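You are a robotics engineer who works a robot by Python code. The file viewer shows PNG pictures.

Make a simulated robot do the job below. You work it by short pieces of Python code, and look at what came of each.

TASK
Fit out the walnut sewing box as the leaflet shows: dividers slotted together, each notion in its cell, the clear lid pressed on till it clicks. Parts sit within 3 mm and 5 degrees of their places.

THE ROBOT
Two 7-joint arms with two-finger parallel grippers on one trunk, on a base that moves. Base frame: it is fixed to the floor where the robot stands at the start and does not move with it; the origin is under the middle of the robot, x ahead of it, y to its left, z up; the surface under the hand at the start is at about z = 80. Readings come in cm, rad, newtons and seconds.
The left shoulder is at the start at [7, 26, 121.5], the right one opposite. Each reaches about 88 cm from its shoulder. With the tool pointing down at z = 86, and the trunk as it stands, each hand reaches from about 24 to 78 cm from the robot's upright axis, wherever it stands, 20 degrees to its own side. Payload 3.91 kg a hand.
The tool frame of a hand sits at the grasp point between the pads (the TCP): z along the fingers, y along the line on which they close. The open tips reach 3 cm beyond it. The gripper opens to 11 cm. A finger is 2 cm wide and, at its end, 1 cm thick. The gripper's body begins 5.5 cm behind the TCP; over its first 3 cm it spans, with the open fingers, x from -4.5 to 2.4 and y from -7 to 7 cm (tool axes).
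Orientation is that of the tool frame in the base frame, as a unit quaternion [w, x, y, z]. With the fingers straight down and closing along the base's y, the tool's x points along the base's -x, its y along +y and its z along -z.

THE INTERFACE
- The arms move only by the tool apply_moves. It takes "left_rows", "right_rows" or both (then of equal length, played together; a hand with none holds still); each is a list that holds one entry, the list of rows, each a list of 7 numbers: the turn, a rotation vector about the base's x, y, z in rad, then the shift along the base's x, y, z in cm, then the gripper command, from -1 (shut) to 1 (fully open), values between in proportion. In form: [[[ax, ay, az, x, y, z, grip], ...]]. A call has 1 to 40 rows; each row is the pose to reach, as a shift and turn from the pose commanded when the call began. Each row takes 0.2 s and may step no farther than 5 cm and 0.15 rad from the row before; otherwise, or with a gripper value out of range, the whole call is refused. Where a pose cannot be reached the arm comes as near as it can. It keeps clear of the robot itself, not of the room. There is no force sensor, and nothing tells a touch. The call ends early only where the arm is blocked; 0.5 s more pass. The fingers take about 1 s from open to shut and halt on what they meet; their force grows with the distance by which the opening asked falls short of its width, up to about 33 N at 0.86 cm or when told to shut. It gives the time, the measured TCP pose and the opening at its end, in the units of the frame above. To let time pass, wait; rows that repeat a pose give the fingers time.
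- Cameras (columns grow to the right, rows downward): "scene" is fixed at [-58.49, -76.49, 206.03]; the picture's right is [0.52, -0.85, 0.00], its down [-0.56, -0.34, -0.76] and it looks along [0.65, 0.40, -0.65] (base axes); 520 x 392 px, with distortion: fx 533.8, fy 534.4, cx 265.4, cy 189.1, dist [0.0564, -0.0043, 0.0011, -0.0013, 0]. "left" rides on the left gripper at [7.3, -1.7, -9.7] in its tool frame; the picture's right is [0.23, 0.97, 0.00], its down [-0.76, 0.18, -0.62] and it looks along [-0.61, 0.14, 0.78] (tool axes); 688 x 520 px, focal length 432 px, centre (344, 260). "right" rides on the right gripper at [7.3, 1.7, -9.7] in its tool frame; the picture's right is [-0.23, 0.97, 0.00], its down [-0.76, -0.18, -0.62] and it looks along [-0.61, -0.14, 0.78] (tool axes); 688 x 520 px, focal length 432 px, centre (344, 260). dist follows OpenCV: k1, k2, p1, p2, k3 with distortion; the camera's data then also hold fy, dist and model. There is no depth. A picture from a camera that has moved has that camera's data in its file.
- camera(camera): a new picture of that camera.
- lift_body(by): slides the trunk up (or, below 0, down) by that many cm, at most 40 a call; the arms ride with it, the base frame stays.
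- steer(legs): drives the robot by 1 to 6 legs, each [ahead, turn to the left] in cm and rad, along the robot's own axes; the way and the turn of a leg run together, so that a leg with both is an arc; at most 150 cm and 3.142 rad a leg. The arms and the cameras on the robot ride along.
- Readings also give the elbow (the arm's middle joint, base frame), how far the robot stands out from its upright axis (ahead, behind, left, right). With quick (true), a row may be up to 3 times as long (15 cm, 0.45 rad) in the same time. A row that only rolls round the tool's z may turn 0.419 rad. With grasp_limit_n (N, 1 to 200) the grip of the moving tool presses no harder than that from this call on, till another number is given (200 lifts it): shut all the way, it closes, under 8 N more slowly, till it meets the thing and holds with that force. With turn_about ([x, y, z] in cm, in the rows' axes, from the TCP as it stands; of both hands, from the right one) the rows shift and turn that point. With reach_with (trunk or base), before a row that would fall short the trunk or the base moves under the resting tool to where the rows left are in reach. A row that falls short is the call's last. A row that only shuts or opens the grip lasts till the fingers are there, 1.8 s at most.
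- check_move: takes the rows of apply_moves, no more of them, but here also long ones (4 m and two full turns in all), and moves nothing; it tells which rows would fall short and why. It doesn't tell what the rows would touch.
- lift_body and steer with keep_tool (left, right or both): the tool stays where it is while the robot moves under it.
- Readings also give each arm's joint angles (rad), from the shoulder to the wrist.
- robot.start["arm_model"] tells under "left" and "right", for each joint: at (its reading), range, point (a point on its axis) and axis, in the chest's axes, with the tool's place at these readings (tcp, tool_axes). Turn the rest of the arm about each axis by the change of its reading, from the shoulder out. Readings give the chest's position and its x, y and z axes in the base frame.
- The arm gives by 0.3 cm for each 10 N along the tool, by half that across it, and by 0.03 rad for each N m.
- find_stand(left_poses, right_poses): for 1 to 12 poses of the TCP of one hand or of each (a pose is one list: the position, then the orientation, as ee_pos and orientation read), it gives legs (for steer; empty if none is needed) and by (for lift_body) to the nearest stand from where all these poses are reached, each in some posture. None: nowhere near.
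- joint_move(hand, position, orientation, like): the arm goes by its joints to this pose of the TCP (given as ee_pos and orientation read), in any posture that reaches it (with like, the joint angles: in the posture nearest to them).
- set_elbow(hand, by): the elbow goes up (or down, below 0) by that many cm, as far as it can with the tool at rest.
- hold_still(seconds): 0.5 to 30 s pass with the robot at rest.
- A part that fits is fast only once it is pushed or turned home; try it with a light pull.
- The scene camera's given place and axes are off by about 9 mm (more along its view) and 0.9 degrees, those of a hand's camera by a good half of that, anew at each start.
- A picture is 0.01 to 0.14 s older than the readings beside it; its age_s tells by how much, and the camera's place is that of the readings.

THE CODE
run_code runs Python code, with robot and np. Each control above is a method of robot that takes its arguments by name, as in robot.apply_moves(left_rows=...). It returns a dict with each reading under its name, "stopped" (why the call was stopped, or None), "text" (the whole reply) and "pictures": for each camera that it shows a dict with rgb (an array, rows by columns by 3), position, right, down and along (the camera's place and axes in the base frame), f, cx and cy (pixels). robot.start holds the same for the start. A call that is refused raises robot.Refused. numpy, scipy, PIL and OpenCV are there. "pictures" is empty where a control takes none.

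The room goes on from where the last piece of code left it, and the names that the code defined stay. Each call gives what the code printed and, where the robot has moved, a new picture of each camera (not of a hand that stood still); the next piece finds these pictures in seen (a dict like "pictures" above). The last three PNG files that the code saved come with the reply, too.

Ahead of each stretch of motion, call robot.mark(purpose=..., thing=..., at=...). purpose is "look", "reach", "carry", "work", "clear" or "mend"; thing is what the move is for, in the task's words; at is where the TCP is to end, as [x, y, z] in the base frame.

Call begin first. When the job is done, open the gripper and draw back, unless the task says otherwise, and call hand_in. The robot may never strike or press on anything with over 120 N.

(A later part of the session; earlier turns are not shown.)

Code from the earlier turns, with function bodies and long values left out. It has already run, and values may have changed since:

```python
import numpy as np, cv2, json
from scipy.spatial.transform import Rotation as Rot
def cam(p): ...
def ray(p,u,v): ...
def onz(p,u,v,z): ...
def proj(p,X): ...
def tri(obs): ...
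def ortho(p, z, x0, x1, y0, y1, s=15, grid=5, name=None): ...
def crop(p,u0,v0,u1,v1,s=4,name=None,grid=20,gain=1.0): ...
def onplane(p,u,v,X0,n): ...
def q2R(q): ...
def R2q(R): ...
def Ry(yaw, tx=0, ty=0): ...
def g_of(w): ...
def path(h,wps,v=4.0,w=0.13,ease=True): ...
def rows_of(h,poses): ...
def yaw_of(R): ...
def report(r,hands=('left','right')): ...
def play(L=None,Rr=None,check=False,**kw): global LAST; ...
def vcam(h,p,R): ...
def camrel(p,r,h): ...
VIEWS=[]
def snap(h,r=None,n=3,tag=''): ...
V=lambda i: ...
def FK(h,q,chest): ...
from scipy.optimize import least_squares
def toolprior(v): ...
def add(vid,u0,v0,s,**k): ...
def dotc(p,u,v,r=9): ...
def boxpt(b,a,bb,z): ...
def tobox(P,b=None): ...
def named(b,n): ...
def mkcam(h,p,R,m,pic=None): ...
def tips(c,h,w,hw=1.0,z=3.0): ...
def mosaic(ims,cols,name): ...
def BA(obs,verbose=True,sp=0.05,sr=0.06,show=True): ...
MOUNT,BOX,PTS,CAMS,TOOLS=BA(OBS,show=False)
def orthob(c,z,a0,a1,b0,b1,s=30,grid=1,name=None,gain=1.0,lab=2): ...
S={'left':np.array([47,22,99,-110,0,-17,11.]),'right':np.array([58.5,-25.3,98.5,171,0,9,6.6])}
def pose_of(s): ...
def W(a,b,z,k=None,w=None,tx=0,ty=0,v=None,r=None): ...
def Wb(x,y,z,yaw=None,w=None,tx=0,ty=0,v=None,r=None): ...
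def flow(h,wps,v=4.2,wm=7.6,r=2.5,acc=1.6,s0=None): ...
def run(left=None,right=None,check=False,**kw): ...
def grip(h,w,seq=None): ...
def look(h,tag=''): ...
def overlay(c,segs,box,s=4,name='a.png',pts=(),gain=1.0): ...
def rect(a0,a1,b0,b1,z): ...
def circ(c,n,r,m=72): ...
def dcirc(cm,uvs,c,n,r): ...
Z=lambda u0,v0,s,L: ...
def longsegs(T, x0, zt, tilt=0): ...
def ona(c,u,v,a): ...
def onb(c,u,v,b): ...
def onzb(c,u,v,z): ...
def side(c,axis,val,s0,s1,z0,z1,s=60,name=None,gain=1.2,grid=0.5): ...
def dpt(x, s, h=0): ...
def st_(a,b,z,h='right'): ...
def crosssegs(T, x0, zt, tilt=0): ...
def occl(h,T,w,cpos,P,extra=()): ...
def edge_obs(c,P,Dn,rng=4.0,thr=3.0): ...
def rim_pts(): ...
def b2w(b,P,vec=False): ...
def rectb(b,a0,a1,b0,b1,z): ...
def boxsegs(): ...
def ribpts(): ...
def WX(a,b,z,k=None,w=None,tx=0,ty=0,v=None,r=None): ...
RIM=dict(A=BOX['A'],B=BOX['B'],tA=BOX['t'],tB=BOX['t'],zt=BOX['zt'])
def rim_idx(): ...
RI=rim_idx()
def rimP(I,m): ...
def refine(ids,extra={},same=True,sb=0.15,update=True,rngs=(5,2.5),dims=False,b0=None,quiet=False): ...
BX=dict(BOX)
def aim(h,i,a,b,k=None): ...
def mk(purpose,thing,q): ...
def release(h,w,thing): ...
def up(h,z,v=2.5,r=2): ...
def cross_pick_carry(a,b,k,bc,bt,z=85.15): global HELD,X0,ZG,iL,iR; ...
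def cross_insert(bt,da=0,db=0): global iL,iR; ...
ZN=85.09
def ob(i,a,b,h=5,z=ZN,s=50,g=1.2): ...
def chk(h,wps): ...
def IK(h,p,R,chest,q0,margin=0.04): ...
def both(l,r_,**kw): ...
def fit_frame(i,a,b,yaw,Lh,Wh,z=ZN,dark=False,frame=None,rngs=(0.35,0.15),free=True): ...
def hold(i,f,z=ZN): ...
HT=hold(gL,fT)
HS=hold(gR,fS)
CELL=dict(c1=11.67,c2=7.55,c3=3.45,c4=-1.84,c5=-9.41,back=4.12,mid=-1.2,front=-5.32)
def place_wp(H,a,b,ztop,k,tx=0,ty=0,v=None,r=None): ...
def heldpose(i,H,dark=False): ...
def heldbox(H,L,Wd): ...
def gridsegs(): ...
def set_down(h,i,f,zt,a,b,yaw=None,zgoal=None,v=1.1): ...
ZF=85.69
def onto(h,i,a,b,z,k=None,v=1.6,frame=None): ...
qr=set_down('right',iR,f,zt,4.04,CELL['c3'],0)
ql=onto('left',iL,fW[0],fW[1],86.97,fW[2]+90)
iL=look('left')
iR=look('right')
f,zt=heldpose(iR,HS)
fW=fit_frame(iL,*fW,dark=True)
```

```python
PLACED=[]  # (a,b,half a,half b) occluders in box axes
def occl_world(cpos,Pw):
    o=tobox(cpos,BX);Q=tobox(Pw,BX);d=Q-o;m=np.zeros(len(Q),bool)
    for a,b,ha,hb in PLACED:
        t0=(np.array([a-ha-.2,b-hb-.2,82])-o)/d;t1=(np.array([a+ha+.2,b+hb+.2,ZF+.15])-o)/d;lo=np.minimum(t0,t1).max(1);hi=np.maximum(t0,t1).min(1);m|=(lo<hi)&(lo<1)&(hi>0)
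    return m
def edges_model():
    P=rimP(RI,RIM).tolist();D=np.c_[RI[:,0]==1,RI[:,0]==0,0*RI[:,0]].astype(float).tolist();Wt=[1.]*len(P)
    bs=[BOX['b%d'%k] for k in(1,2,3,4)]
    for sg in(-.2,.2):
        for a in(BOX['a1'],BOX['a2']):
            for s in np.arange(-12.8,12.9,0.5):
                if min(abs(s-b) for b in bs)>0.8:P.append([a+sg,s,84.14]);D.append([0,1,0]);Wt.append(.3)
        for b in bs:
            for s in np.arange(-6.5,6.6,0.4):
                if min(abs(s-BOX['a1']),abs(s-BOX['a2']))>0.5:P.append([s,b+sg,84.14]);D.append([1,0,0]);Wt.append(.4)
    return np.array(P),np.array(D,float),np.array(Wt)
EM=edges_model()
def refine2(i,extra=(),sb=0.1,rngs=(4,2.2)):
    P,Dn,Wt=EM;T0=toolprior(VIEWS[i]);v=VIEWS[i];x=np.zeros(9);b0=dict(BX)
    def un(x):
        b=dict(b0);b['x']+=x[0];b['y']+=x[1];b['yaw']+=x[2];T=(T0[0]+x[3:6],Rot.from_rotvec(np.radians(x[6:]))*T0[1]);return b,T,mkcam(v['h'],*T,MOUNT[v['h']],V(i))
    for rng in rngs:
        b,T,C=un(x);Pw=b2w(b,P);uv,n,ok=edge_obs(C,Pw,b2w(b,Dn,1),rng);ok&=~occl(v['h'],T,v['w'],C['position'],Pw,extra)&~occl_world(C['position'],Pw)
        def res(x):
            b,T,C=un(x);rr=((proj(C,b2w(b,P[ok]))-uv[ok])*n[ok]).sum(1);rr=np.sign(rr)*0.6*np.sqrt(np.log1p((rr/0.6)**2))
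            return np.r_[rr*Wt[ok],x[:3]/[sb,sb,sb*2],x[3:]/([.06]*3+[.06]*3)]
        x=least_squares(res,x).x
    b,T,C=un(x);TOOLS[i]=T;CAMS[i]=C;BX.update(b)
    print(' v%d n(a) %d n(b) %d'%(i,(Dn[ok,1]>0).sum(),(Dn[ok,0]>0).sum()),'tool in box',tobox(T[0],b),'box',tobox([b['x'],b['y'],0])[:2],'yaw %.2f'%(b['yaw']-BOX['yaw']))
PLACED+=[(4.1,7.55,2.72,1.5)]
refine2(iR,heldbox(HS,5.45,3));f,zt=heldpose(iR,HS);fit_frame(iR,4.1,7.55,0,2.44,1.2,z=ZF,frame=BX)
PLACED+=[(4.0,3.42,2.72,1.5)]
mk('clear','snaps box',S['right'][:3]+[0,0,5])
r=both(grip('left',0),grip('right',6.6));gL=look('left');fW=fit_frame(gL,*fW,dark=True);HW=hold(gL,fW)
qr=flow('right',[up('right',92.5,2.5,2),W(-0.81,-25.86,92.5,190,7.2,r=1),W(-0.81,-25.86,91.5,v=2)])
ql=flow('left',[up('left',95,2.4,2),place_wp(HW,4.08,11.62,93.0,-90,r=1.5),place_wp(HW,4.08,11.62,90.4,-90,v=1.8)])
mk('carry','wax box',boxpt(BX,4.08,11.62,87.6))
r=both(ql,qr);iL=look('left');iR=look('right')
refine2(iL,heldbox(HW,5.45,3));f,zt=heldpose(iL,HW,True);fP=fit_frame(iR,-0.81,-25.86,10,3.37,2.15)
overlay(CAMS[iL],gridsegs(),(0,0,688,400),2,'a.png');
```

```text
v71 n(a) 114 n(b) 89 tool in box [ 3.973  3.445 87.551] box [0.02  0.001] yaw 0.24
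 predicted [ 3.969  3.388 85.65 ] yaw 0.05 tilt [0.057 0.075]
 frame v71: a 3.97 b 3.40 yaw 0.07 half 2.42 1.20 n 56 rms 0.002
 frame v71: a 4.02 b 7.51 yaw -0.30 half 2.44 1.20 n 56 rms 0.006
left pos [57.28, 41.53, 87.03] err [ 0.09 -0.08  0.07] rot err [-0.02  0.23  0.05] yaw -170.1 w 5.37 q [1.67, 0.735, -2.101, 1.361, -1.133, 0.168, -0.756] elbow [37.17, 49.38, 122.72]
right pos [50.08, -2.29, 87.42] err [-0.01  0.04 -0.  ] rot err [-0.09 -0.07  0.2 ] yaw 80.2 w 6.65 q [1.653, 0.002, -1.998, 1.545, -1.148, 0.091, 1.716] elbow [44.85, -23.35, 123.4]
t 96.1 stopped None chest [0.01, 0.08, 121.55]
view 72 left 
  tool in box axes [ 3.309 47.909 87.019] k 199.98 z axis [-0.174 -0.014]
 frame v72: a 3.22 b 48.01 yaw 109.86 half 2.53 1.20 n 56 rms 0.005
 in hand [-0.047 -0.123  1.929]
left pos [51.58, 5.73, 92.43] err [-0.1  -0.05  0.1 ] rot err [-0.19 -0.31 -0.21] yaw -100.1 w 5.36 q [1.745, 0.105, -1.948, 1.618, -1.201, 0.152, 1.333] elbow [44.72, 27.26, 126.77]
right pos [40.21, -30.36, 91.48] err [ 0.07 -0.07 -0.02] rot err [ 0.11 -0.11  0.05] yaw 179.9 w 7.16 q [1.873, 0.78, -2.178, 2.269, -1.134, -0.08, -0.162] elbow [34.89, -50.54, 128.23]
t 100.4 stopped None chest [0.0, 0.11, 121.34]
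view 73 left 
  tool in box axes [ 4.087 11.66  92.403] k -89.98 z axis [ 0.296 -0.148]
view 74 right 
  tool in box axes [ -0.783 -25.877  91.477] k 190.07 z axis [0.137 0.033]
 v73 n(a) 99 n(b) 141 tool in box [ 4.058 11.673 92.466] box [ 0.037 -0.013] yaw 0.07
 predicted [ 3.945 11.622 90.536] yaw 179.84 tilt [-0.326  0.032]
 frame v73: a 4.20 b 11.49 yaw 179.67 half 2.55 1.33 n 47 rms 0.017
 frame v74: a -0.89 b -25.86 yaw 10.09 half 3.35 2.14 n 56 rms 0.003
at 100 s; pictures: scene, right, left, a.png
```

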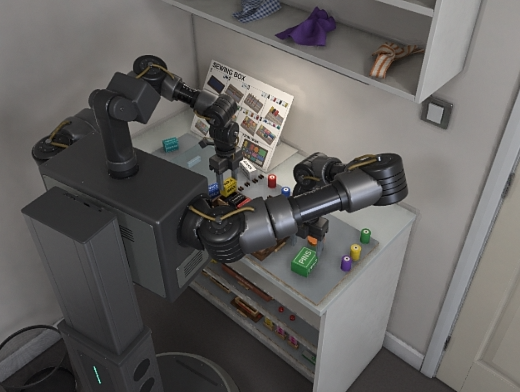

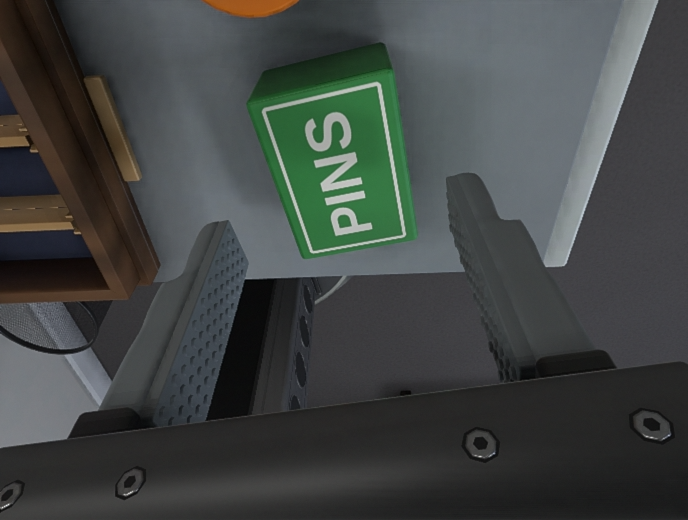

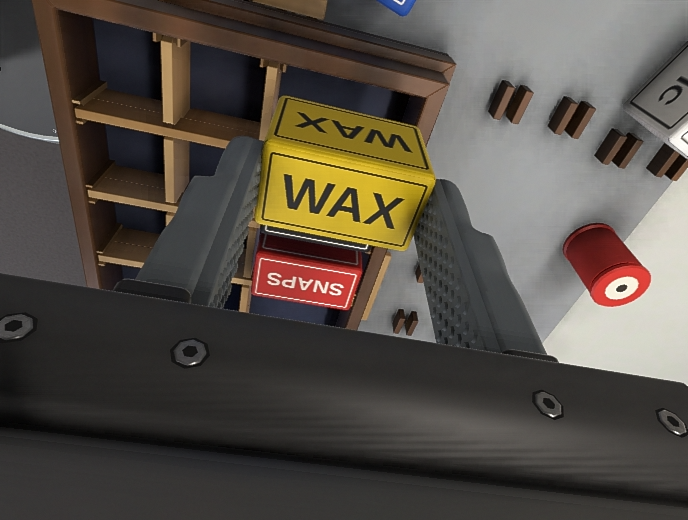

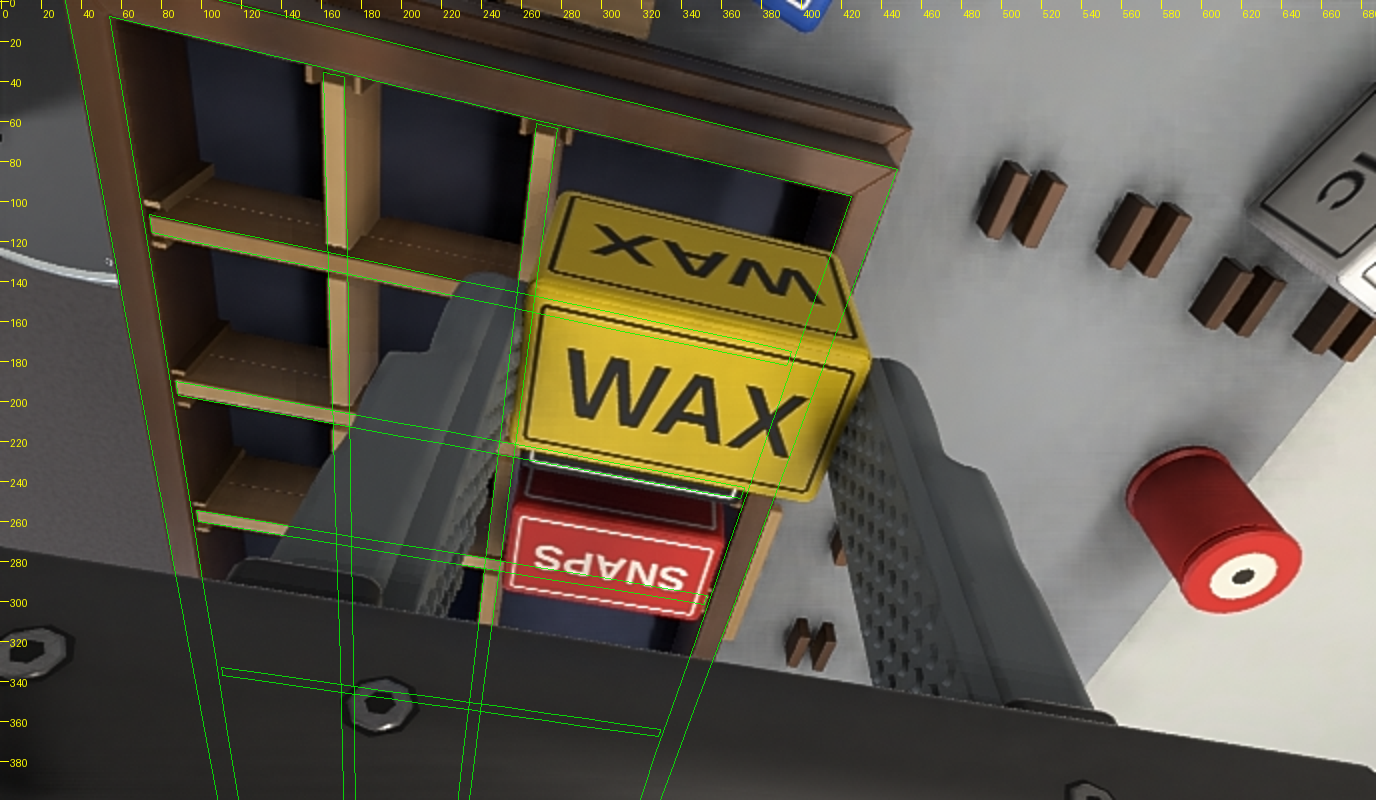

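```python
def frame_segs(f,z,fr):
    u=np.array([np.cos(np.radians(f[2])),np.sin(np.radians(f[2]))]);n=np.array([-u[1],u[0]])
    return [[boxpt(fr,*(f[:2]+u*sx*f[3]+n*sy*f[4]),z) for sx,sy in[(1,1),(1,-1),(-1,-1),(-1,1),(1,1)]]]
fW=fit_frame(gL,3.25,47.9,110,2.44,1.2,dark=True,free=False,rngs=(0.12,0.08));HW=hold(gL,fW)
def heldpose(i,H,dark=False):
    p,R=TOOLS[i];c=tobox(p+R.apply(H['p']),BX);M=(R*H['R']).as_matrix();yaw=np.degrees(np.arctan2(M[1,0],M[0,0]))-BX['yaw']
    print(' predicted',c,'yaw %.2f'%yaw,'tilt',np.degrees(M[:2,2]))
    f=fit_frame(i,c[0],c[1],yaw,H['f'][3],H['f'][4],z=c[2],dark=dark,frame=BX,free=False,rngs=(0.14,0.08) if dark else (0.3,0.12));return f,c[2]
f,zt=heldpose(iL,HW,True)
overlay(CAMS[iL],frame_segs(f,zt,BX),(230,80,460,320),4,'a.png');
```

```text
frame v72: a 3.26 b 47.90 yaw 109.88 half 2.43 1.20 n 53 rms 0.007
 in hand [-0.047 -0.012  1.929]
 predicted [ 4.056 11.622 90.537] yaw 179.86 tilt [-0.326  0.032]
 frame v73: a 4.06 b 11.62 yaw 179.69 half 2.42 1.20 n 51 rms 0.005
at 100 s; pictures: a.png
```

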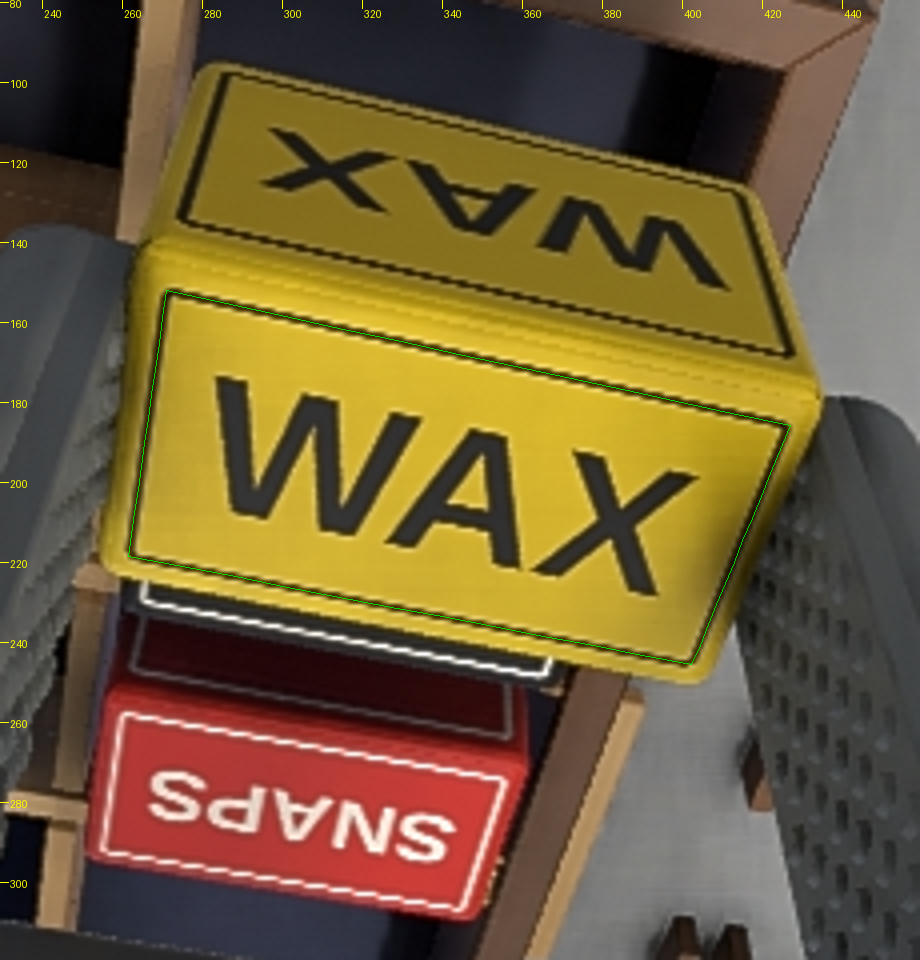

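```python
ql=set_down('left',iL,f,zt,4.08,11.62,0)
qr=onto('right',iR,fP[0],fP[1],86.95,fP[2]+180)
r=both(ql,qr);iL=look('left');iR=look('right')
refine2(iL,heldbox(HW,5.45,3));f,zt=heldpose(iL,HW,True);fP=fit_frame(iR,*fP)
```

```text
shift [ 0.014 -0.007] turn 0.31 dz -4.95
left pos [51.73, 5.65, 87.59] err [ 0.04 -0.13  0.21] rot err [-0.16  0.01  0.05] yaw -99.6 w 5.35 q [1.67, 0.084, -2.009, 1.564, -1.14, 0.101, 1.312] elbow [44.95, 26.39, 123.69]
right pos [40.07, -30.23, 86.9] err [ 0.03  0.02 -0.06] rot err [ 0.11 -0.11  0.04] yaw 179.9 w 7.16 q [1.754, 0.766, -2.194, 2.208, -1.087, -0.178, -0.213] elbow [35.98, -50.58, 124.72]
t 101.7 stopped None chest [0.13, 0.09, 121.25]
view 75 left 
  tool in box axes [ 4.228 11.648 87.567] k -89.45 z axis [ 0.052 -0.101]
view 76 right 
  tool in box axes [ -0.867 -25.802  86.938] k 190.08 z axis [0.121 0.081]
 v75 n(a) 34 n(b) 121 tool in box [ 4.18  11.666 87.62 ] box [ 0.068 -0.025] yaw 0.15
 predicted [ 4.17  11.616 85.691] yaw 180.28 tilt [-0.108 -0.05 ]
 frame v75: a 4.17 b 11.62 yaw 180.29 half 2.42 1.20 n 55 rms 0.005
 frame v76: a -0.90 b -25.81 yaw 10.14 half 3.35 2.13 n 56 rms 0.004
at 102 s; pictures: scene, right, left
```

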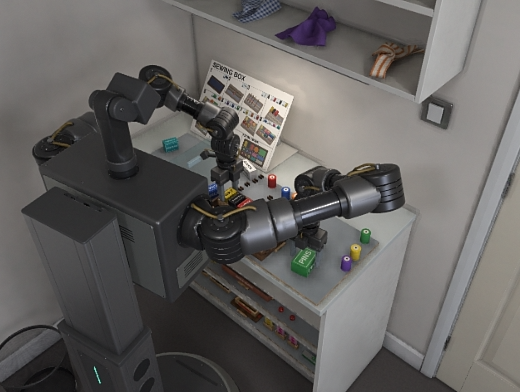

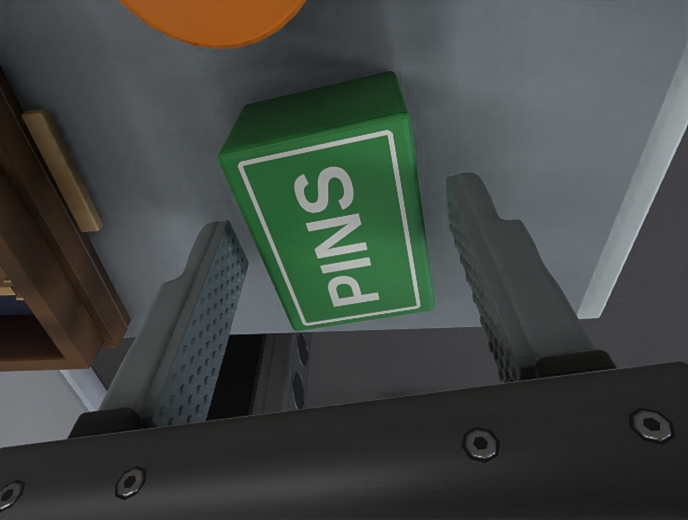

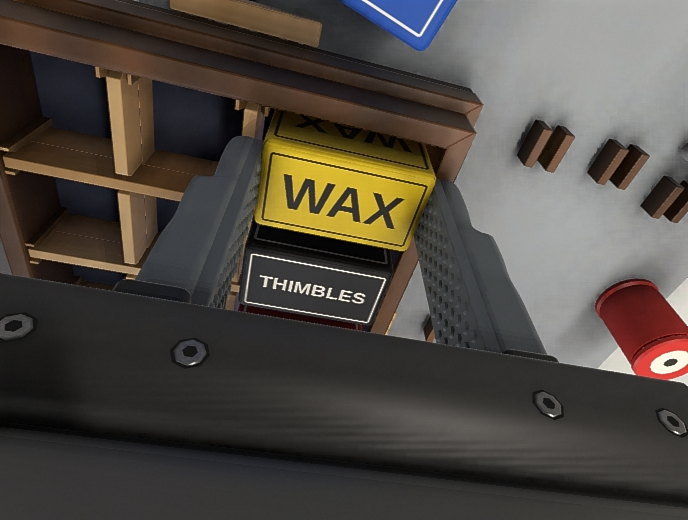

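```python
PLACED+=[(4.15,11.62,2.72,1.5)]
mk('clear','wax box',S['left'][:3]+[0,0,5])
r=both(grip('left',6.6),grip('right',0));gR=look('right');fP=fit_frame(gR,*fP);HP=hold(gR,fP)
ql=flow('left',[up('left',92.5,2.5,2),W(-1,28,98.5,-102,9.3,ty=-17)])
qr=flow('right',[up('right',93,2.4,2),place_wp(HP,4.08,-9.35,91.0,90,r=1),place_wp(HP,4.08,-9.35,89.5,90,v=1.6)])
mk('carry','pins box',boxpt(BX,4.08,-9.35,87.5))
r=both(ql,qr);iL=look('left');iR=look('right')
refine2(iR,heldbox(HP,7.5,5.35));f,zt=heldpose(iR,HP)
overlay(CAMS[iR],gridsegs()+frame_segs(f,zt,BX),(0,0,688,400),2,'a.png');
```

```text
left pos [51.7, 5.67, 87.38] err [ 0.01 -0.11 -0.  ] rot err [-0.01 -0.16  0.05] yaw -99.6 w 6.55 q [1.665, 0.082, -2.011, 1.562, -1.138, 0.096, 1.312] elbow [44.69, 26.15, 123.63]
right pos [40.08, -30.23, 86.92] err [ 0.04  0.02 -0.04] rot err [ 0.11 -0.11 -0.07] yaw 179.8 w 5.39 q [1.754, 0.768, -2.192, 2.208, -1.089, -0.178, -0.211] elbow [35.98, -50.58, 124.72]
t 103.4 stopped None chest [0.12, 0.06, 121.24]
view 77 right 
  tool in box axes [ -0.854 -25.819  86.955] k 189.97 z axis [0.135 0.097]
 frame v77: a -0.88 b -25.83 yaw 10.01 half 3.34 2.11 n 56 rms 0.003
 in hand [-0.036  0.01   1.864]
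left pos [49.53, 22.72, 98.58] err [ 0.06 -0.03  0.08] rot err [-0.13  0.09 -0.01] yaw -112.2 w 9.29 q [1.868, 0.691, -1.965, 1.868, -1.091, 0.372, 0.824] elbow [37.2, 47.78, 129.31]
right pos [48.08, -14.94, 91.39] err [0.12 0.03 0.03] rot err [ 0.07 -0.09  0.04] yaw 80.0 w 5.36 q [1.733, 0.353, -1.965, 1.897, -1.204, 0.038, 1.695] elbow [43.14, -36.36, 126.36]
t 107.5 stopped None chest [0.04, -0.02, 121.58]
view 78 left 
  tool in box axes [-0.984 27.987 98.552] k 258.02 z axis [ -3.538 -16.576]
view 79 right 
  tool in box axes [ 4.256 -9.376 91.376] k 90.24 z axis [0.021 0.019]
 v79 n(a) 150 n(b) 126 tool in box [ 4.169 -9.355 91.34 ] box [ 0.06  -0.032] yaw 0.19
 predicted [ 4.16  -9.319 89.475] yaw -89.92 tilt [ 0.016 -0.163]
 frame v79: a 4.16 b -9.32 yaw -89.94 half 3.35 2.11 n 56 rms 0.004
at 107 s; pictures: scene, right, left, a.png
```

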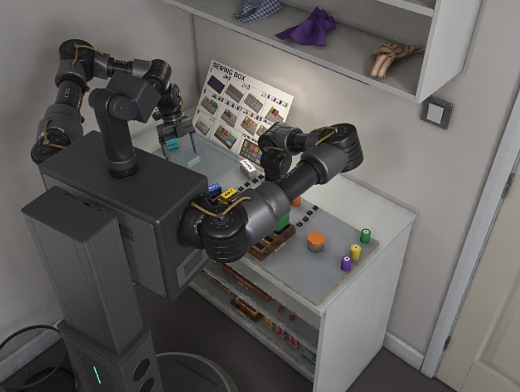

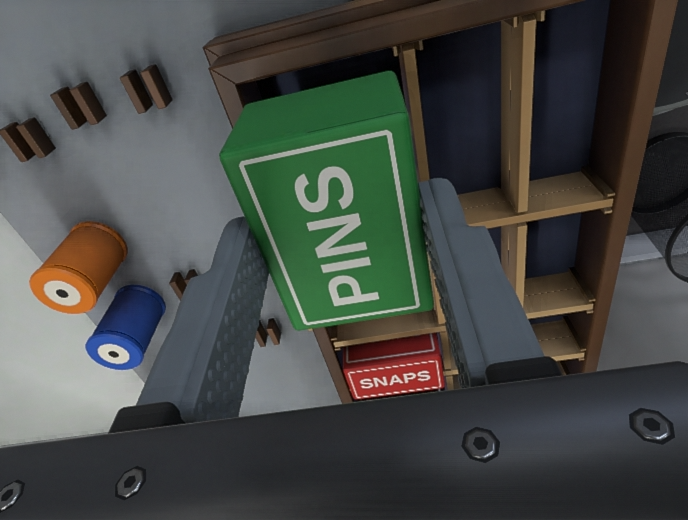

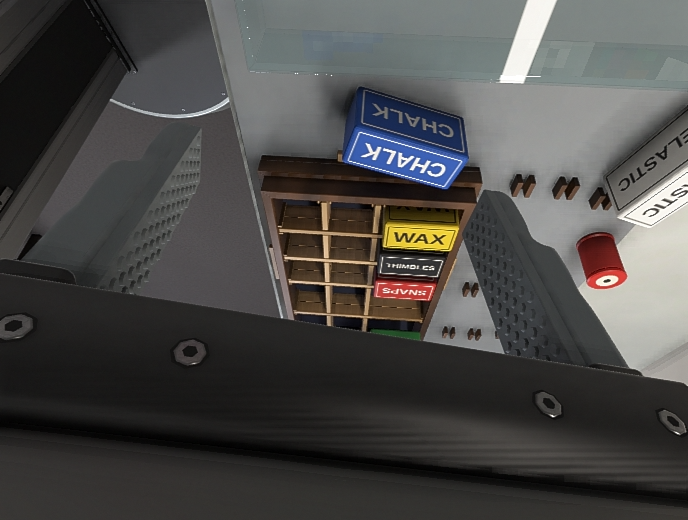

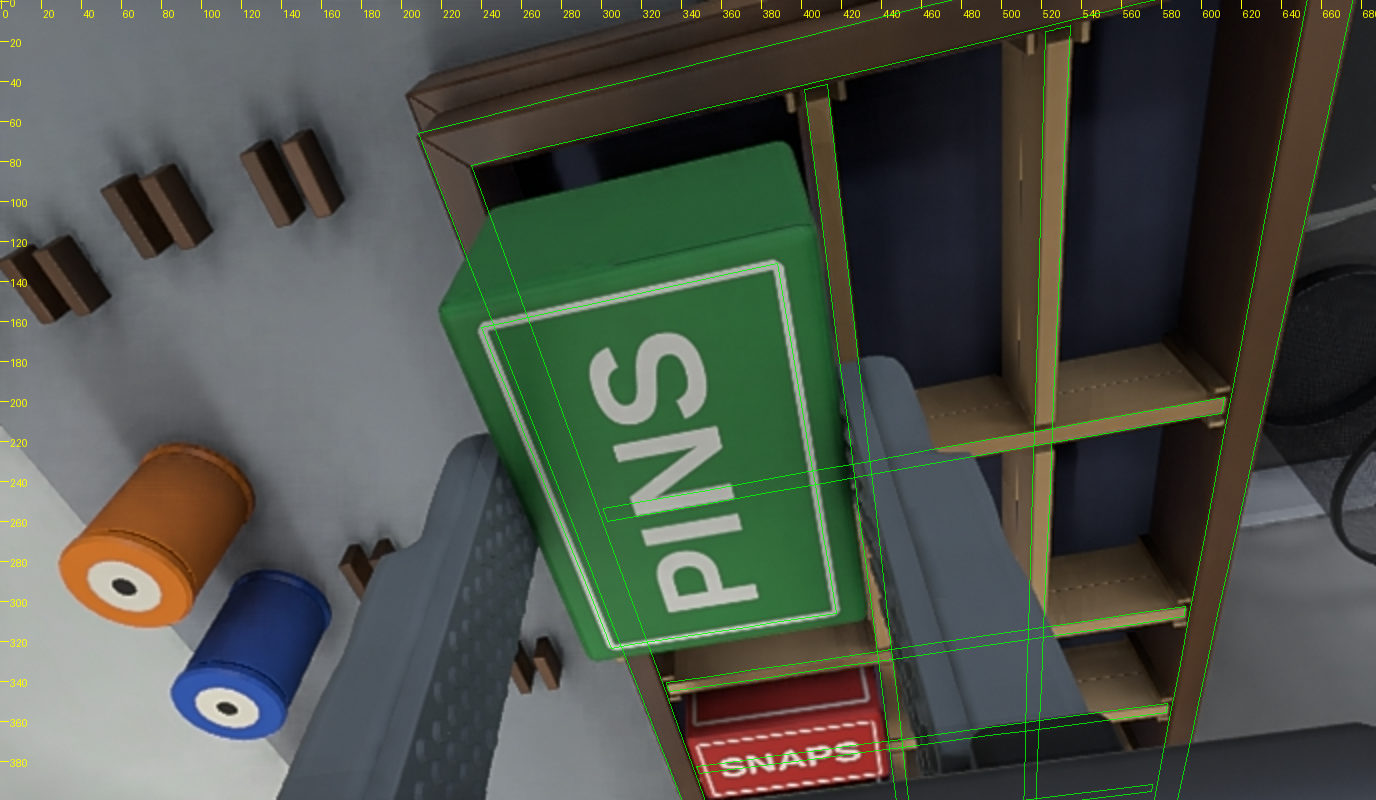

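```python
qr=set_down('right',iR,f,zt,4.1,-9.37,90)
r=run(right=qr);iR=look('right');refine2(iR,heldbox(HP,7.5,5.35));f,zt=heldpose(iR,HP)
```

```text
shift [-0.068 -0.04 ] turn -0.06 dz -3.89
right pos [47.93, -15.1, 87.53] err [ 0.03 -0.09  0.05] rot err [-0.09 -0.07  0.17] yaw 80.1 w 5.36 q [1.655, 0.344, -1.991, 1.852, -1.173, -0.03, 1.658] elbow [43.74, -36.08, 123.2]
t 108.5 stopped None chest [0.02, -0.02, 121.58]
view 80 right 
  tool in box axes [ 4.172 -9.497 87.528] k 90.31 z axis [ 0.049 -0.071]
 v80 n(a) 92 n(b) 90 tool in box [ 4.101 -9.49  87.582] box [ 0.029 -0.03 ] yaw 0.32
 predicted [ 4.093 -9.457 85.717] yaw -89.98 tilt [ 0.025 -0.073]
 frame v80: a 4.09 b -9.46 yaw -89.99 half 3.34 2.11 n 56 rms 0.003
at 109 s; pictures: scene, right
```

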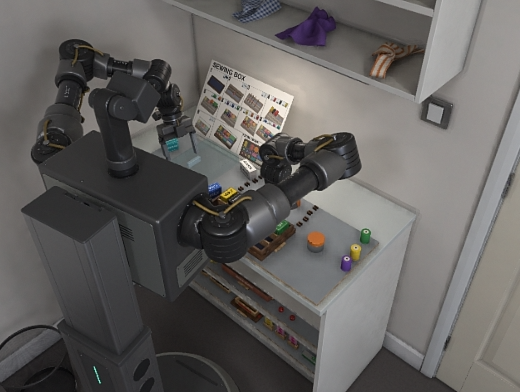

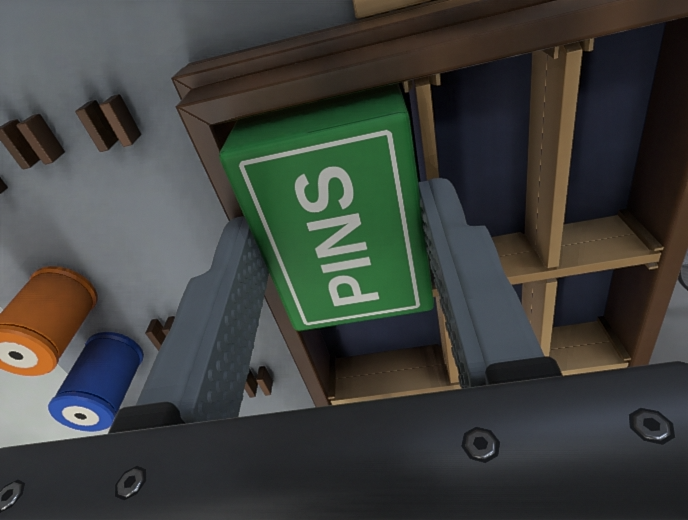

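```python
PLACED+=[(4.1,-9.45,2.7,3.75)]
def fit_circle(i,a,b,r,z,frame=None,arc=None,rngs=(8,3),extra=()):
    """outline of a round top; arc: keep the part facing away from the camera (silhouette)"""
    fr=frame or BOX;c=CAMS[i];v=VIEWS[i];x=np.array([a,b,r],float);t=np.linspace(0,2*np.pi,90,endpoint=False);U=np.c_[np.cos(t),np.sin(t)];cb=tobox(c['position'],fr)
    w3=lambda P:boxpt(fr,P[:,0],P[:,1],np.full(len(P),z)).T
    for rng in rngs:
        P=x[:2]+U*x[2];Dn=b2w(fr,np.c_[-U[:,1],U[:,0],0*t],1);uv,n,ok=edge_obs(c,w3(P),Dn,rng,thr=6)
        ok&=((P-cb[:2])*U).sum(1)>0.3;ok&=~occl(v['h'],TOOLS[i],v['w']+0.3,c['position'],w3(P))
        Q=np.array([tobox(onz(c,*q,z),fr)[:2] for q in uv[ok]])
        s=least_squares(lambda y:np.r_[(np.linalg.norm(Q-y[:2],axis=1)-y[2])/0.03,(y[2]-r)/0.02],x,loss='soft_l1');x=s.x
    print(' circle v%d a %.2f b %.2f r %.2f n %d rms %.3f'%(i,*x,ok.sum(),0.03*np.sqrt(np.mean(s.fun[:-1]**2))));return x
cT=fit_circle(18,7.77,-23.37,2.72,84.95);fit_circle(59,*cT,84.95)
release('right',6.6,'pins box')
qr=flow('right',[up('right',91.8,2.5,2),W(cT[0],cT[1],91.8,90,7.4,r=1,v=3.5)])
mk('reach','orange tin',boxpt(BOX,cT[0],cT[1],87))
r=run(right=qr);iR=look('right');cT=fit_circle(iR,*cT,84.95)
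overlay(CAMS[iR],[circ(boxpt(BOX,cT[0],cT[1],84.95),[0,0,1],cT[2])],(200,20,500,320),3,'a.png');
```

```text
circle v18 a 7.76 b -23.39 r 2.75 n 51 rms 0.008
 circle v59 a 7.70 b -23.51 r 2.74 n 14 rms 0.004
right pos [47.98, -15.06, 87.47] err [ 0.08 -0.05 -0.01] rot err [-0.09 -0.07  0.17] yaw 80.1 w 6.59 q [1.653, 0.344, -1.993, 1.85, -1.171, -0.031, 1.656] elbow [43.75, -36.34, 123.28]
t 109.1 stopped None chest [0.05, -0.02, 121.57]
right pos [48.96, -29.51, 91.78] err [-0.05 -0.13 -0.02] rot err [ 0.16 -0.01  0.44] yaw 80.3 w 7.37 q [1.787, 0.698, -2.049, 1.916, -1.196, 0.044, 1.358] elbow [37.33, -48.3, 126.85]
t 111.1 stopped None chest [0.01, -0.02, 121.57]
view 81 right 
  tool in box axes [  7.751 -23.512  91.777] k 90.39 z axis [-0.016  0.154]
 circle v81 a 7.66 b -23.37 r 2.66 n 53 rms 0.020
at 111 s; pictures: scene, right, a.png
```

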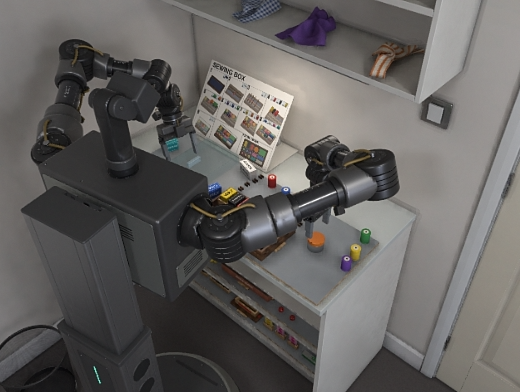

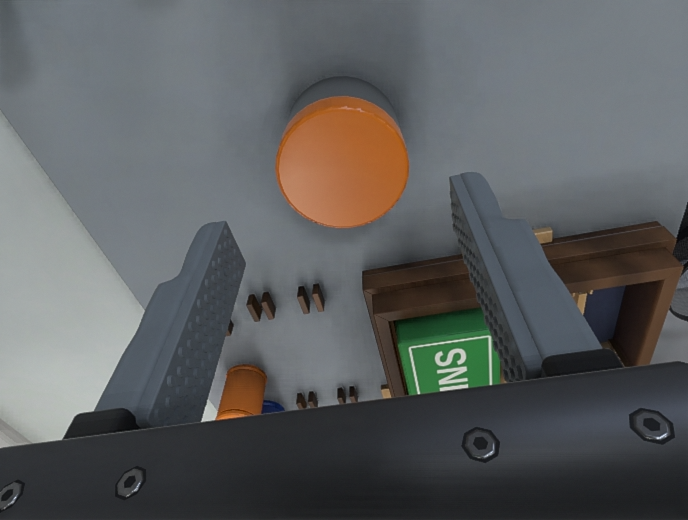

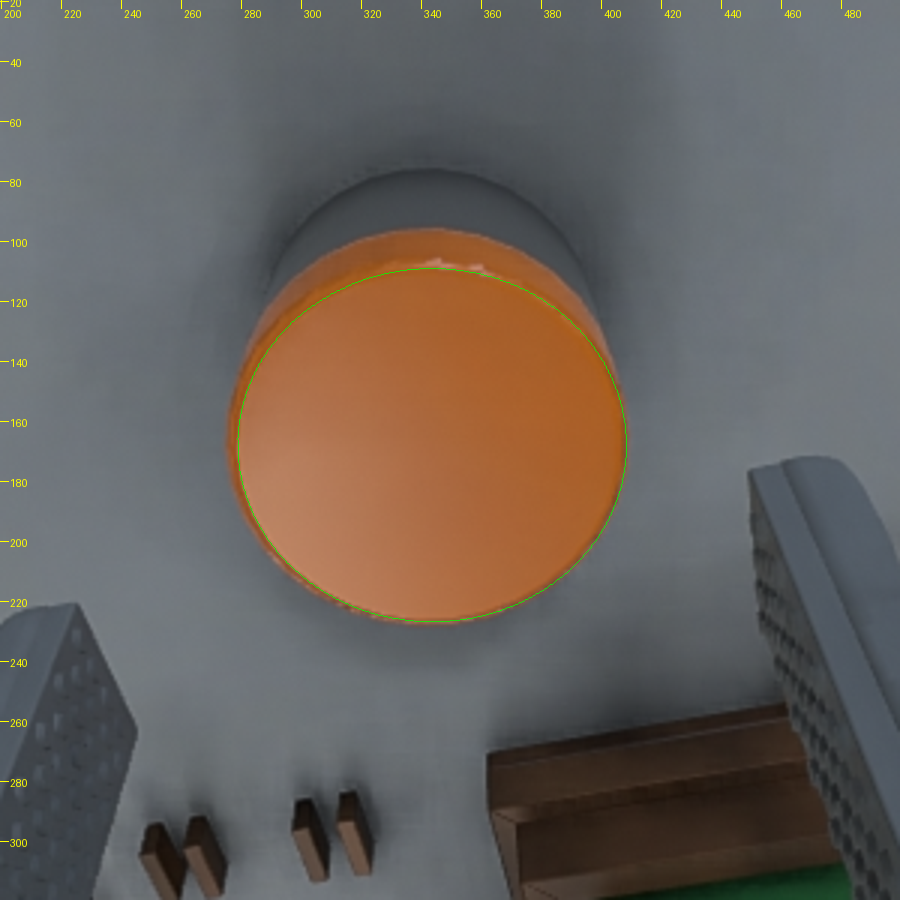

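```python
qr=onto('right',iR,7.73,-23.39,86.93)
r=run(right=qr);r=run(right=grip('right',0));gR=look('right')
tb=tobox(TOOLS[gR][0]);cT=fit_circle(gR,tb[0],-23.39,2.72,84.95,rngs=(3,2));HTn=hold(gR,[cT[0],cT[1],0,0,0])
qr=flow('right',[up('right',93,2.4,2),place_wp(HTn,4.12,CELL['c4'],91.3,90,r=1),place_wp(HTn,4.12,CELL['c4'],90.4,90,v=1.6)])
mk('carry','orange tin',boxpt(BX,4.12,CELL['c4'],87.5))
r=run(right=qr);iR=look('right')
refine2(iR,heldbox(HTn,5.5,5.5));c=tobox(TOOLS[iR][0]+TOOLS[iR][1].apply(HTn['p']),BX);print(c);f=fit_circle(iR,c[0],c[1],2.72,c[2]-0.14,BX,rngs=(3,2))
overlay(CAMS[iR],gridsegs()+[circ(boxpt(BX,f[0],f[1],c[2]-.14),[0,0,1],f[2])],(0,0,688,400),2,'a.png');
```

```text
right pos [49.01, -29.53, 86.92] err [-0.   -0.25 -0.02] rot err [ 0.16 -0.01  0.35] yaw 80.2 w 7.37 q [1.698, 0.674, -2.091, 1.861, -1.119, -0.026, 1.328] elbow [38.17, -47.33, 123.71]
t 112.4 stopped None chest [0.01, -0.1, 121.47]
right pos [48.96, -29.49, 86.97] err [-0.05 -0.21  0.03] rot err [ 0.16 -0.01  0.35] yaw 80.2 w 5.33 q [1.698, 0.674, -2.089, 1.862, -1.121, -0.026, 1.328] elbow [38.17, -47.33, 123.71]
t 114.0 stopped None chest [-0.01, -0.09, 121.47]
view 82 right 
  tool in box axes [  7.743 -23.46   86.98 ] k 90.36 z axis [-0.021  0.112]
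 circle v82 a 7.70 b -23.54 r 2.72 n 46 rms 0.027
 in hand [0.08  0.043 1.89 ]
right pos [49.32, -7.47, 92.28] err [-0.01 -0.01 -0.01] rot err [ 0.16 -0.01  0.04] yaw 80.2 w 5.33 q [1.726, 0.162, -1.923, 1.735, -1.222, 0.099, 1.737] elbow [44.52, -29.26, 126.33]
t 116.5 stopped None chest [0.01, 0.05, 121.66]
view 83 right 
  tool in box axes [ 4.187 -1.744 92.264] k 90.32 z axis [-0.03   0.147]
 v83 n(a) 151 n(b) 91 tool in box [ 4.163 -1.662 92.21 ] box [ 0.019 -0.084] yaw 0.29
[ 4.119 -1.737 90.32 ]
 circle v83 a 4.12 b -1.68 r 2.73 n 44 rms 0.032
at 117 s; pictures: scene, right, a.png
```

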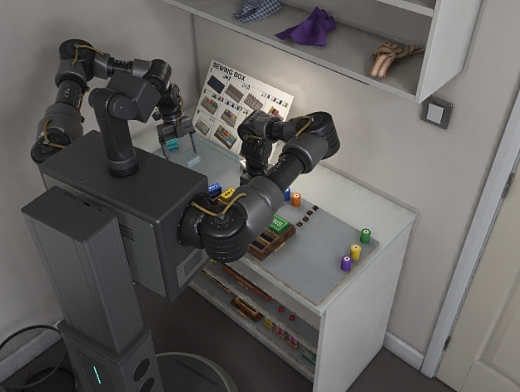

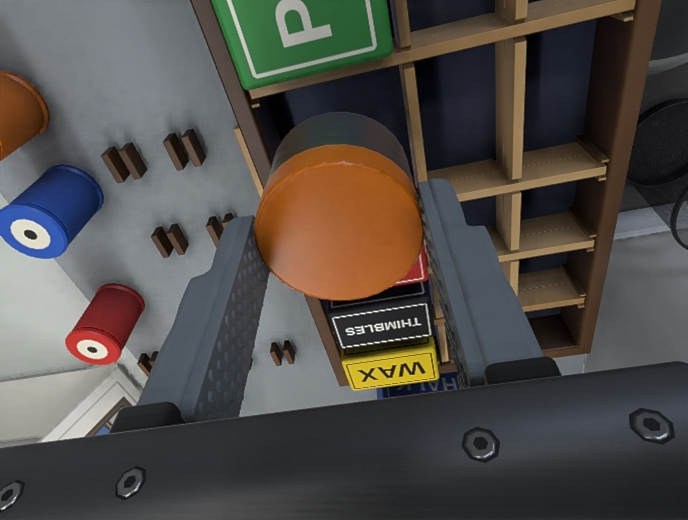

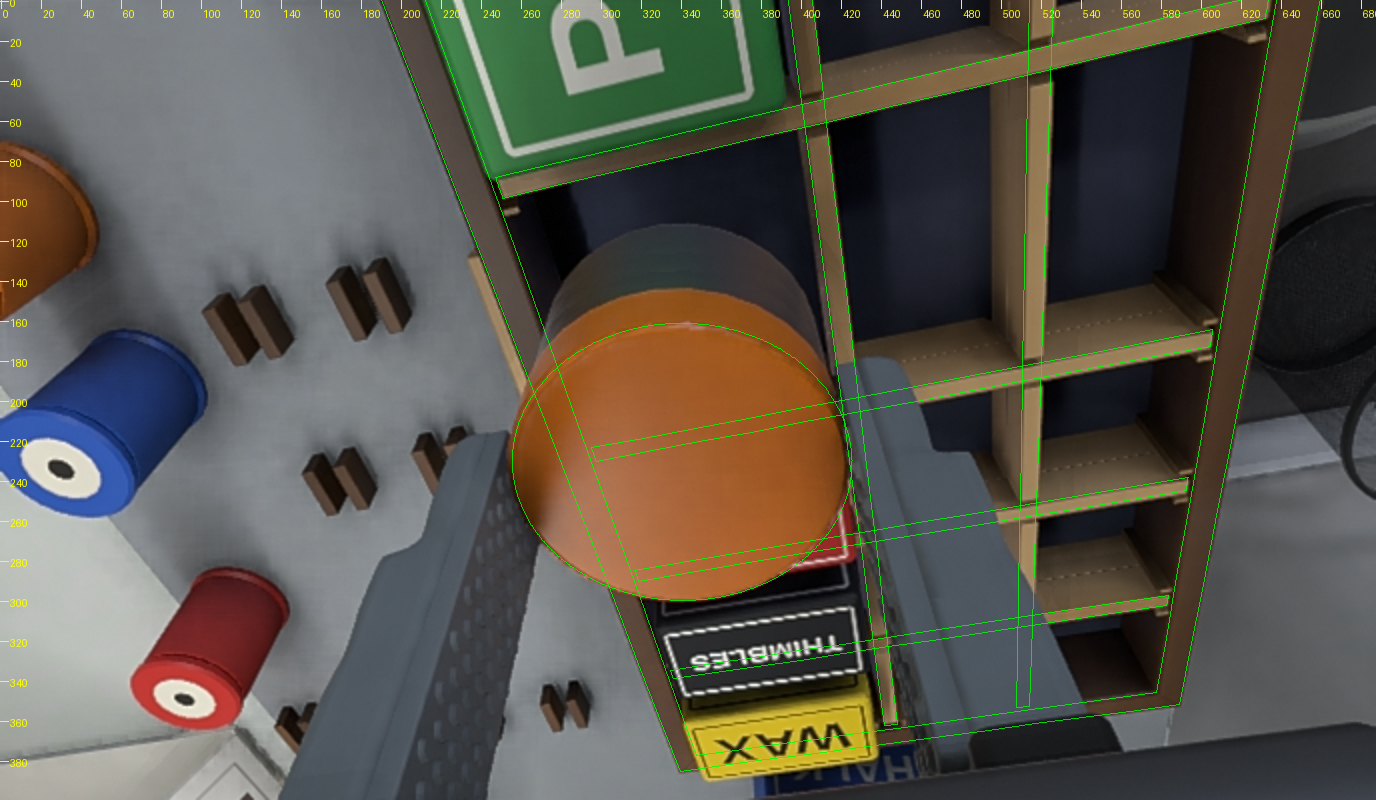

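```python
qr=set_down('right',iR,[4.14,-1.69,0],c[2],4.17,-1.82)
r=run(right=qr);iR=look('right');refine2(iR,heldbox(HTn,5.5,5.5))
c=tobox(TOOLS[iR][0]+TOOLS[iR][1].apply(HTn['p']),BX);print(c);f=fit_circle(iR,c[0],c[1],2.72,c[2]-0.14,BX,rngs=(3,2))
def spool(i,a,b,z=ZN,frame=None):
    fr=frame or BOX;u,v=proj(CAMS[i],boxpt(fr,a,b,z));rr=int(np.clip(0.75*432/np.linalg.norm(CAMS[i]['position']-boxpt(fr,a,b,z)),7,26));u,v=dotc(CAMS[i],u,v,rr);p=tobox(onz(CAMS[i],u,v,z),fr);print(' spool v%d'%i,p[:2],round(u),round(v));return p
sP=spool(18,7.1,-35.5);spool(20,7.1,-35.5);spool(59,7.1,-35.5);sY=spool(59,12.5,-35.14);sG=spool(59,20.36,-33.58)
print(tobox(tri([(CAMS[18],*dotc(V(18),425,109)),(CAMS[20],*dotc(V(20),475,164,18)),(CAMS[59],*dotc(V(59),660,305))])[0]))
print(fit_circle(20,sP[0],sP[1],1.5,ZN))
```

```text
shift [ 0.007 -0.133] turn 0.00 dz -4.73
right pos [49.29, -7.57, 87.63] err [-0.05  0.03  0.07] rot err [0.09 0.07 0.04] yaw 80.2 w 5.33 q [1.653, 0.148, -1.984, 1.689, -1.161, 0.035, 1.703] elbow [44.62, -28.9, 123.46]
t 118.0 stopped None chest [-0.01, -0.07, 121.48]
view 84 right 
  tool in box axes [ 4.204 -1.901 87.588] k 90.36 z axis [-0.06   0.115]
 v84 n(a) 96 n(b) 59 tool in box [ 4.194 -1.81  87.576] box [ 0.007 -0.102] yaw 0.24
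[ 4.149 -1.887 85.686]
 circle v84 a 4.18 b -1.84 r 2.73 n 44 rms 0.033
 spool v18 [  7.019 -35.627] 425 109
 spool v20 [  6.992 -35.665] 475 164
 spool v59 [  6.957 -35.682] 661 305
 spool v59 [ 12.479 -35.161] 646 227
 spool v59 [ 20.352 -33.629] 592 72
[  7.045 -35.638  85.165]
 circle v20 a 7.02 b -35.68 r 1.48 n 51 rms 0.011
[  7.023 -35.683   1.477]
at 118 s; pictures: scene, right
```

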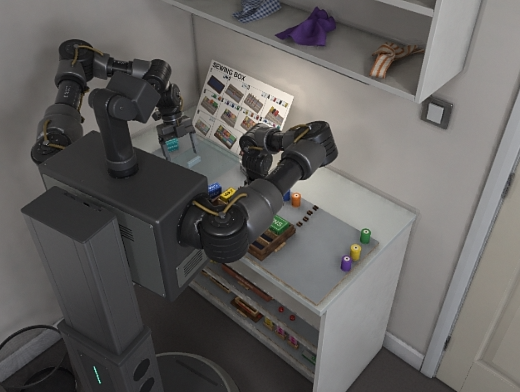

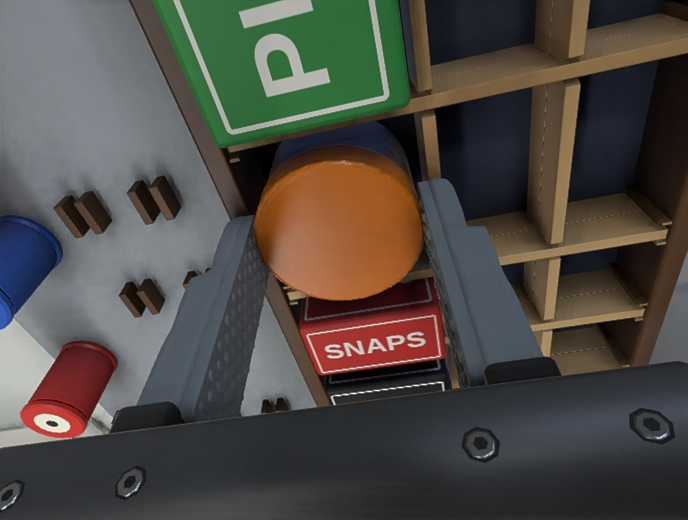

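```python
PLACED+=[(4.17,-1.84,2.72,2.72)]
release('right',6.6,'orange tin')
qr=flow('right',[up('right',92,2.5,2),W(7.0,-35.66,92,180,4.8,r=1),W(7.0,-35.66,91.3,v=2)])
mk('reach','purple spool',boxpt(BOX,7.0,-35.66,87))
r=run(right=qr);iR=look('right');sP=spool(iR,7.0,-35.66)
```

```text
right pos [49.27, -7.62, 87.52] err [-0.07 -0.02 -0.04] rot err [0.09 0.07 0.04] yaw 80.2 w 6.66 q [1.653, 0.15, -1.984, 1.689, -1.161, 0.035, 1.702] elbow [44.8, -29.02, 123.45]
t 118.8 stopped None chest [-0.01, -0.08, 121.48]
right pos [46.18, -41.49, 91.23] err [ 0.08 -0.17 -0.07] rot err [ 0.22 -0.13  0.3 ] yaw 170.1 w 4.77 q [1.888, 0.967, -2.215, 1.916, -1.154, 0.045, -0.499] elbow [30.0, -55.45, 127.31]
t 122.8 stopped None chest [0.1, -0.04, 121.53]
view 85 right 
  tool in box axes [  7.09  -35.781  91.223] k 180.33 z axis [0.038 0.179]
 spool v85 [  7.044 -35.687] 339 181
at 123 s; pictures: scene, right
```

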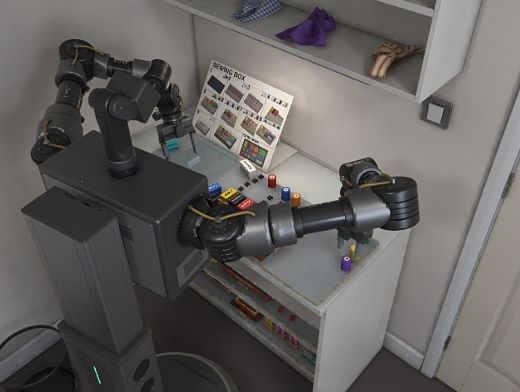

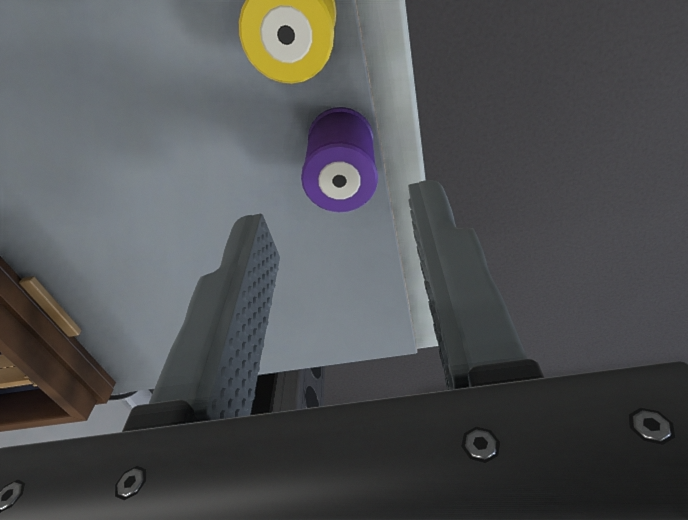

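```python
def spool_grab(h,i,s,dx=0.0,z=86.95):
    """go down so that the spool's top sits at tool x=dx; grip"""
    st_=S[h];R=Ry(st_[3],st_[4],st_[5]);zt=(z-ZN+dx*R.apply([1,0,0])[2])/-R.apply([0,0,1])[2]
    p=tobox(boxpt(BOX,s[0],s[1],ZN)-R.apply([dx,0,zt]))
    run(**{h:onto(h,i,p[0],p[1],z)});run(**{h:grip(h,0)});g=look(h);s=spool(g,s[0],s[1]);return hold(g,[s[0],s[1],0,0,0])
def spool_carry(h,H,name,a,b,k,ty=0,zup=93,via=()):
    q=flow(h,[up(h,zup,2.4,2),*via,place_wp(H,a,b,91.3,k,ty=ty,r=1),place_wp(H,a,b,90.4,k,ty=ty,v=1.6)])
    mk('carry',name,boxpt(BX,a,b,87.5));run(**{h:q});return spool_check(h,H,True)
def spool_check(h,H,pic=False):
    i=look(h);refine2(i,heldbox(H,3,3));c=tobox(TOOLS[i][0]+TOOLS[i][1].apply(H['p']),BX);print(' predicted',c);f=spool(i,c[0],c[1],c[2],BX)
    if pic:overlay(CAMS[i],gridsegs()+[circ(boxpt(BX,f[0],f[1],c[2]-d),[0,0,1],1.5) for d in(0,4.13)],(0,0,688,400),2,'a.png')
    return i,np.array([f[0],f[1],0]),c[2]
H=spool_grab('right',iR,sP)
iR,f,zt=spool_carry('right',H,'purple spool',CELL['mid'],CELL['c3'],180)
```

```text
right pos [46.04, -41.3, 86.82] err [-0.05 -0.06 -0.17] rot err [ 0.23 -0.02  0.3 ] yaw 170.1 w 4.77 q [1.744, 0.962, -2.164, 1.864, -1.11, -0.028, -0.532] elbow [30.82, -55.77, 124.31]
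t 124.0 stopped None chest [0.13, -0.02, 121.54]
right pos [46.17, -41.43, 87.01] err [ 0.08 -0.19  0.02] rot err [ 0.23 -0.02  0.3 ] yaw 170.1 w 3.0 q [1.745, 0.962, -2.162, 1.864, -1.112, -0.026, -0.534] elbow [30.82, -55.77, 124.31]
t 125.7 stopped None chest [0.13, -0.0, 121.53]
view 86 right 
  tool in box axes [  7.074 -35.685  86.972] k 180.36 z axis [-0.058  0.186]
 spool v86 [  7.016 -35.67 ] 340 244
 in hand [-0.056 -0.009  1.882]
right pos [44.95, -1.53, 92.27] err [-0.01 -0.03 -0.01] rot err [ 0.01  0.11 -0.05] yaw 170.0 w 3.0 q [1.735, 0.014, -1.909, 1.787, -1.208, 0.091, 0.363] elbow [44.58, -23.19, 126.85]
t 129.0 stopped None chest [-0.06, -0.18, 121.67]
view 87 right 
  tool in box axes [-1.195  3.281 92.264] k 180.28 z axis [-0.076 -0.029]
 v87 n(a) 117 n(b) 156 tool in box [-1.164  3.382 92.224] box [-0.01  -0.098] yaw 0.27
 predicted [-1.222  3.391 90.342]
 spool v87 [-1.228  3.394] 340 244
at 129 s; pictures: scene, right, a.png
```

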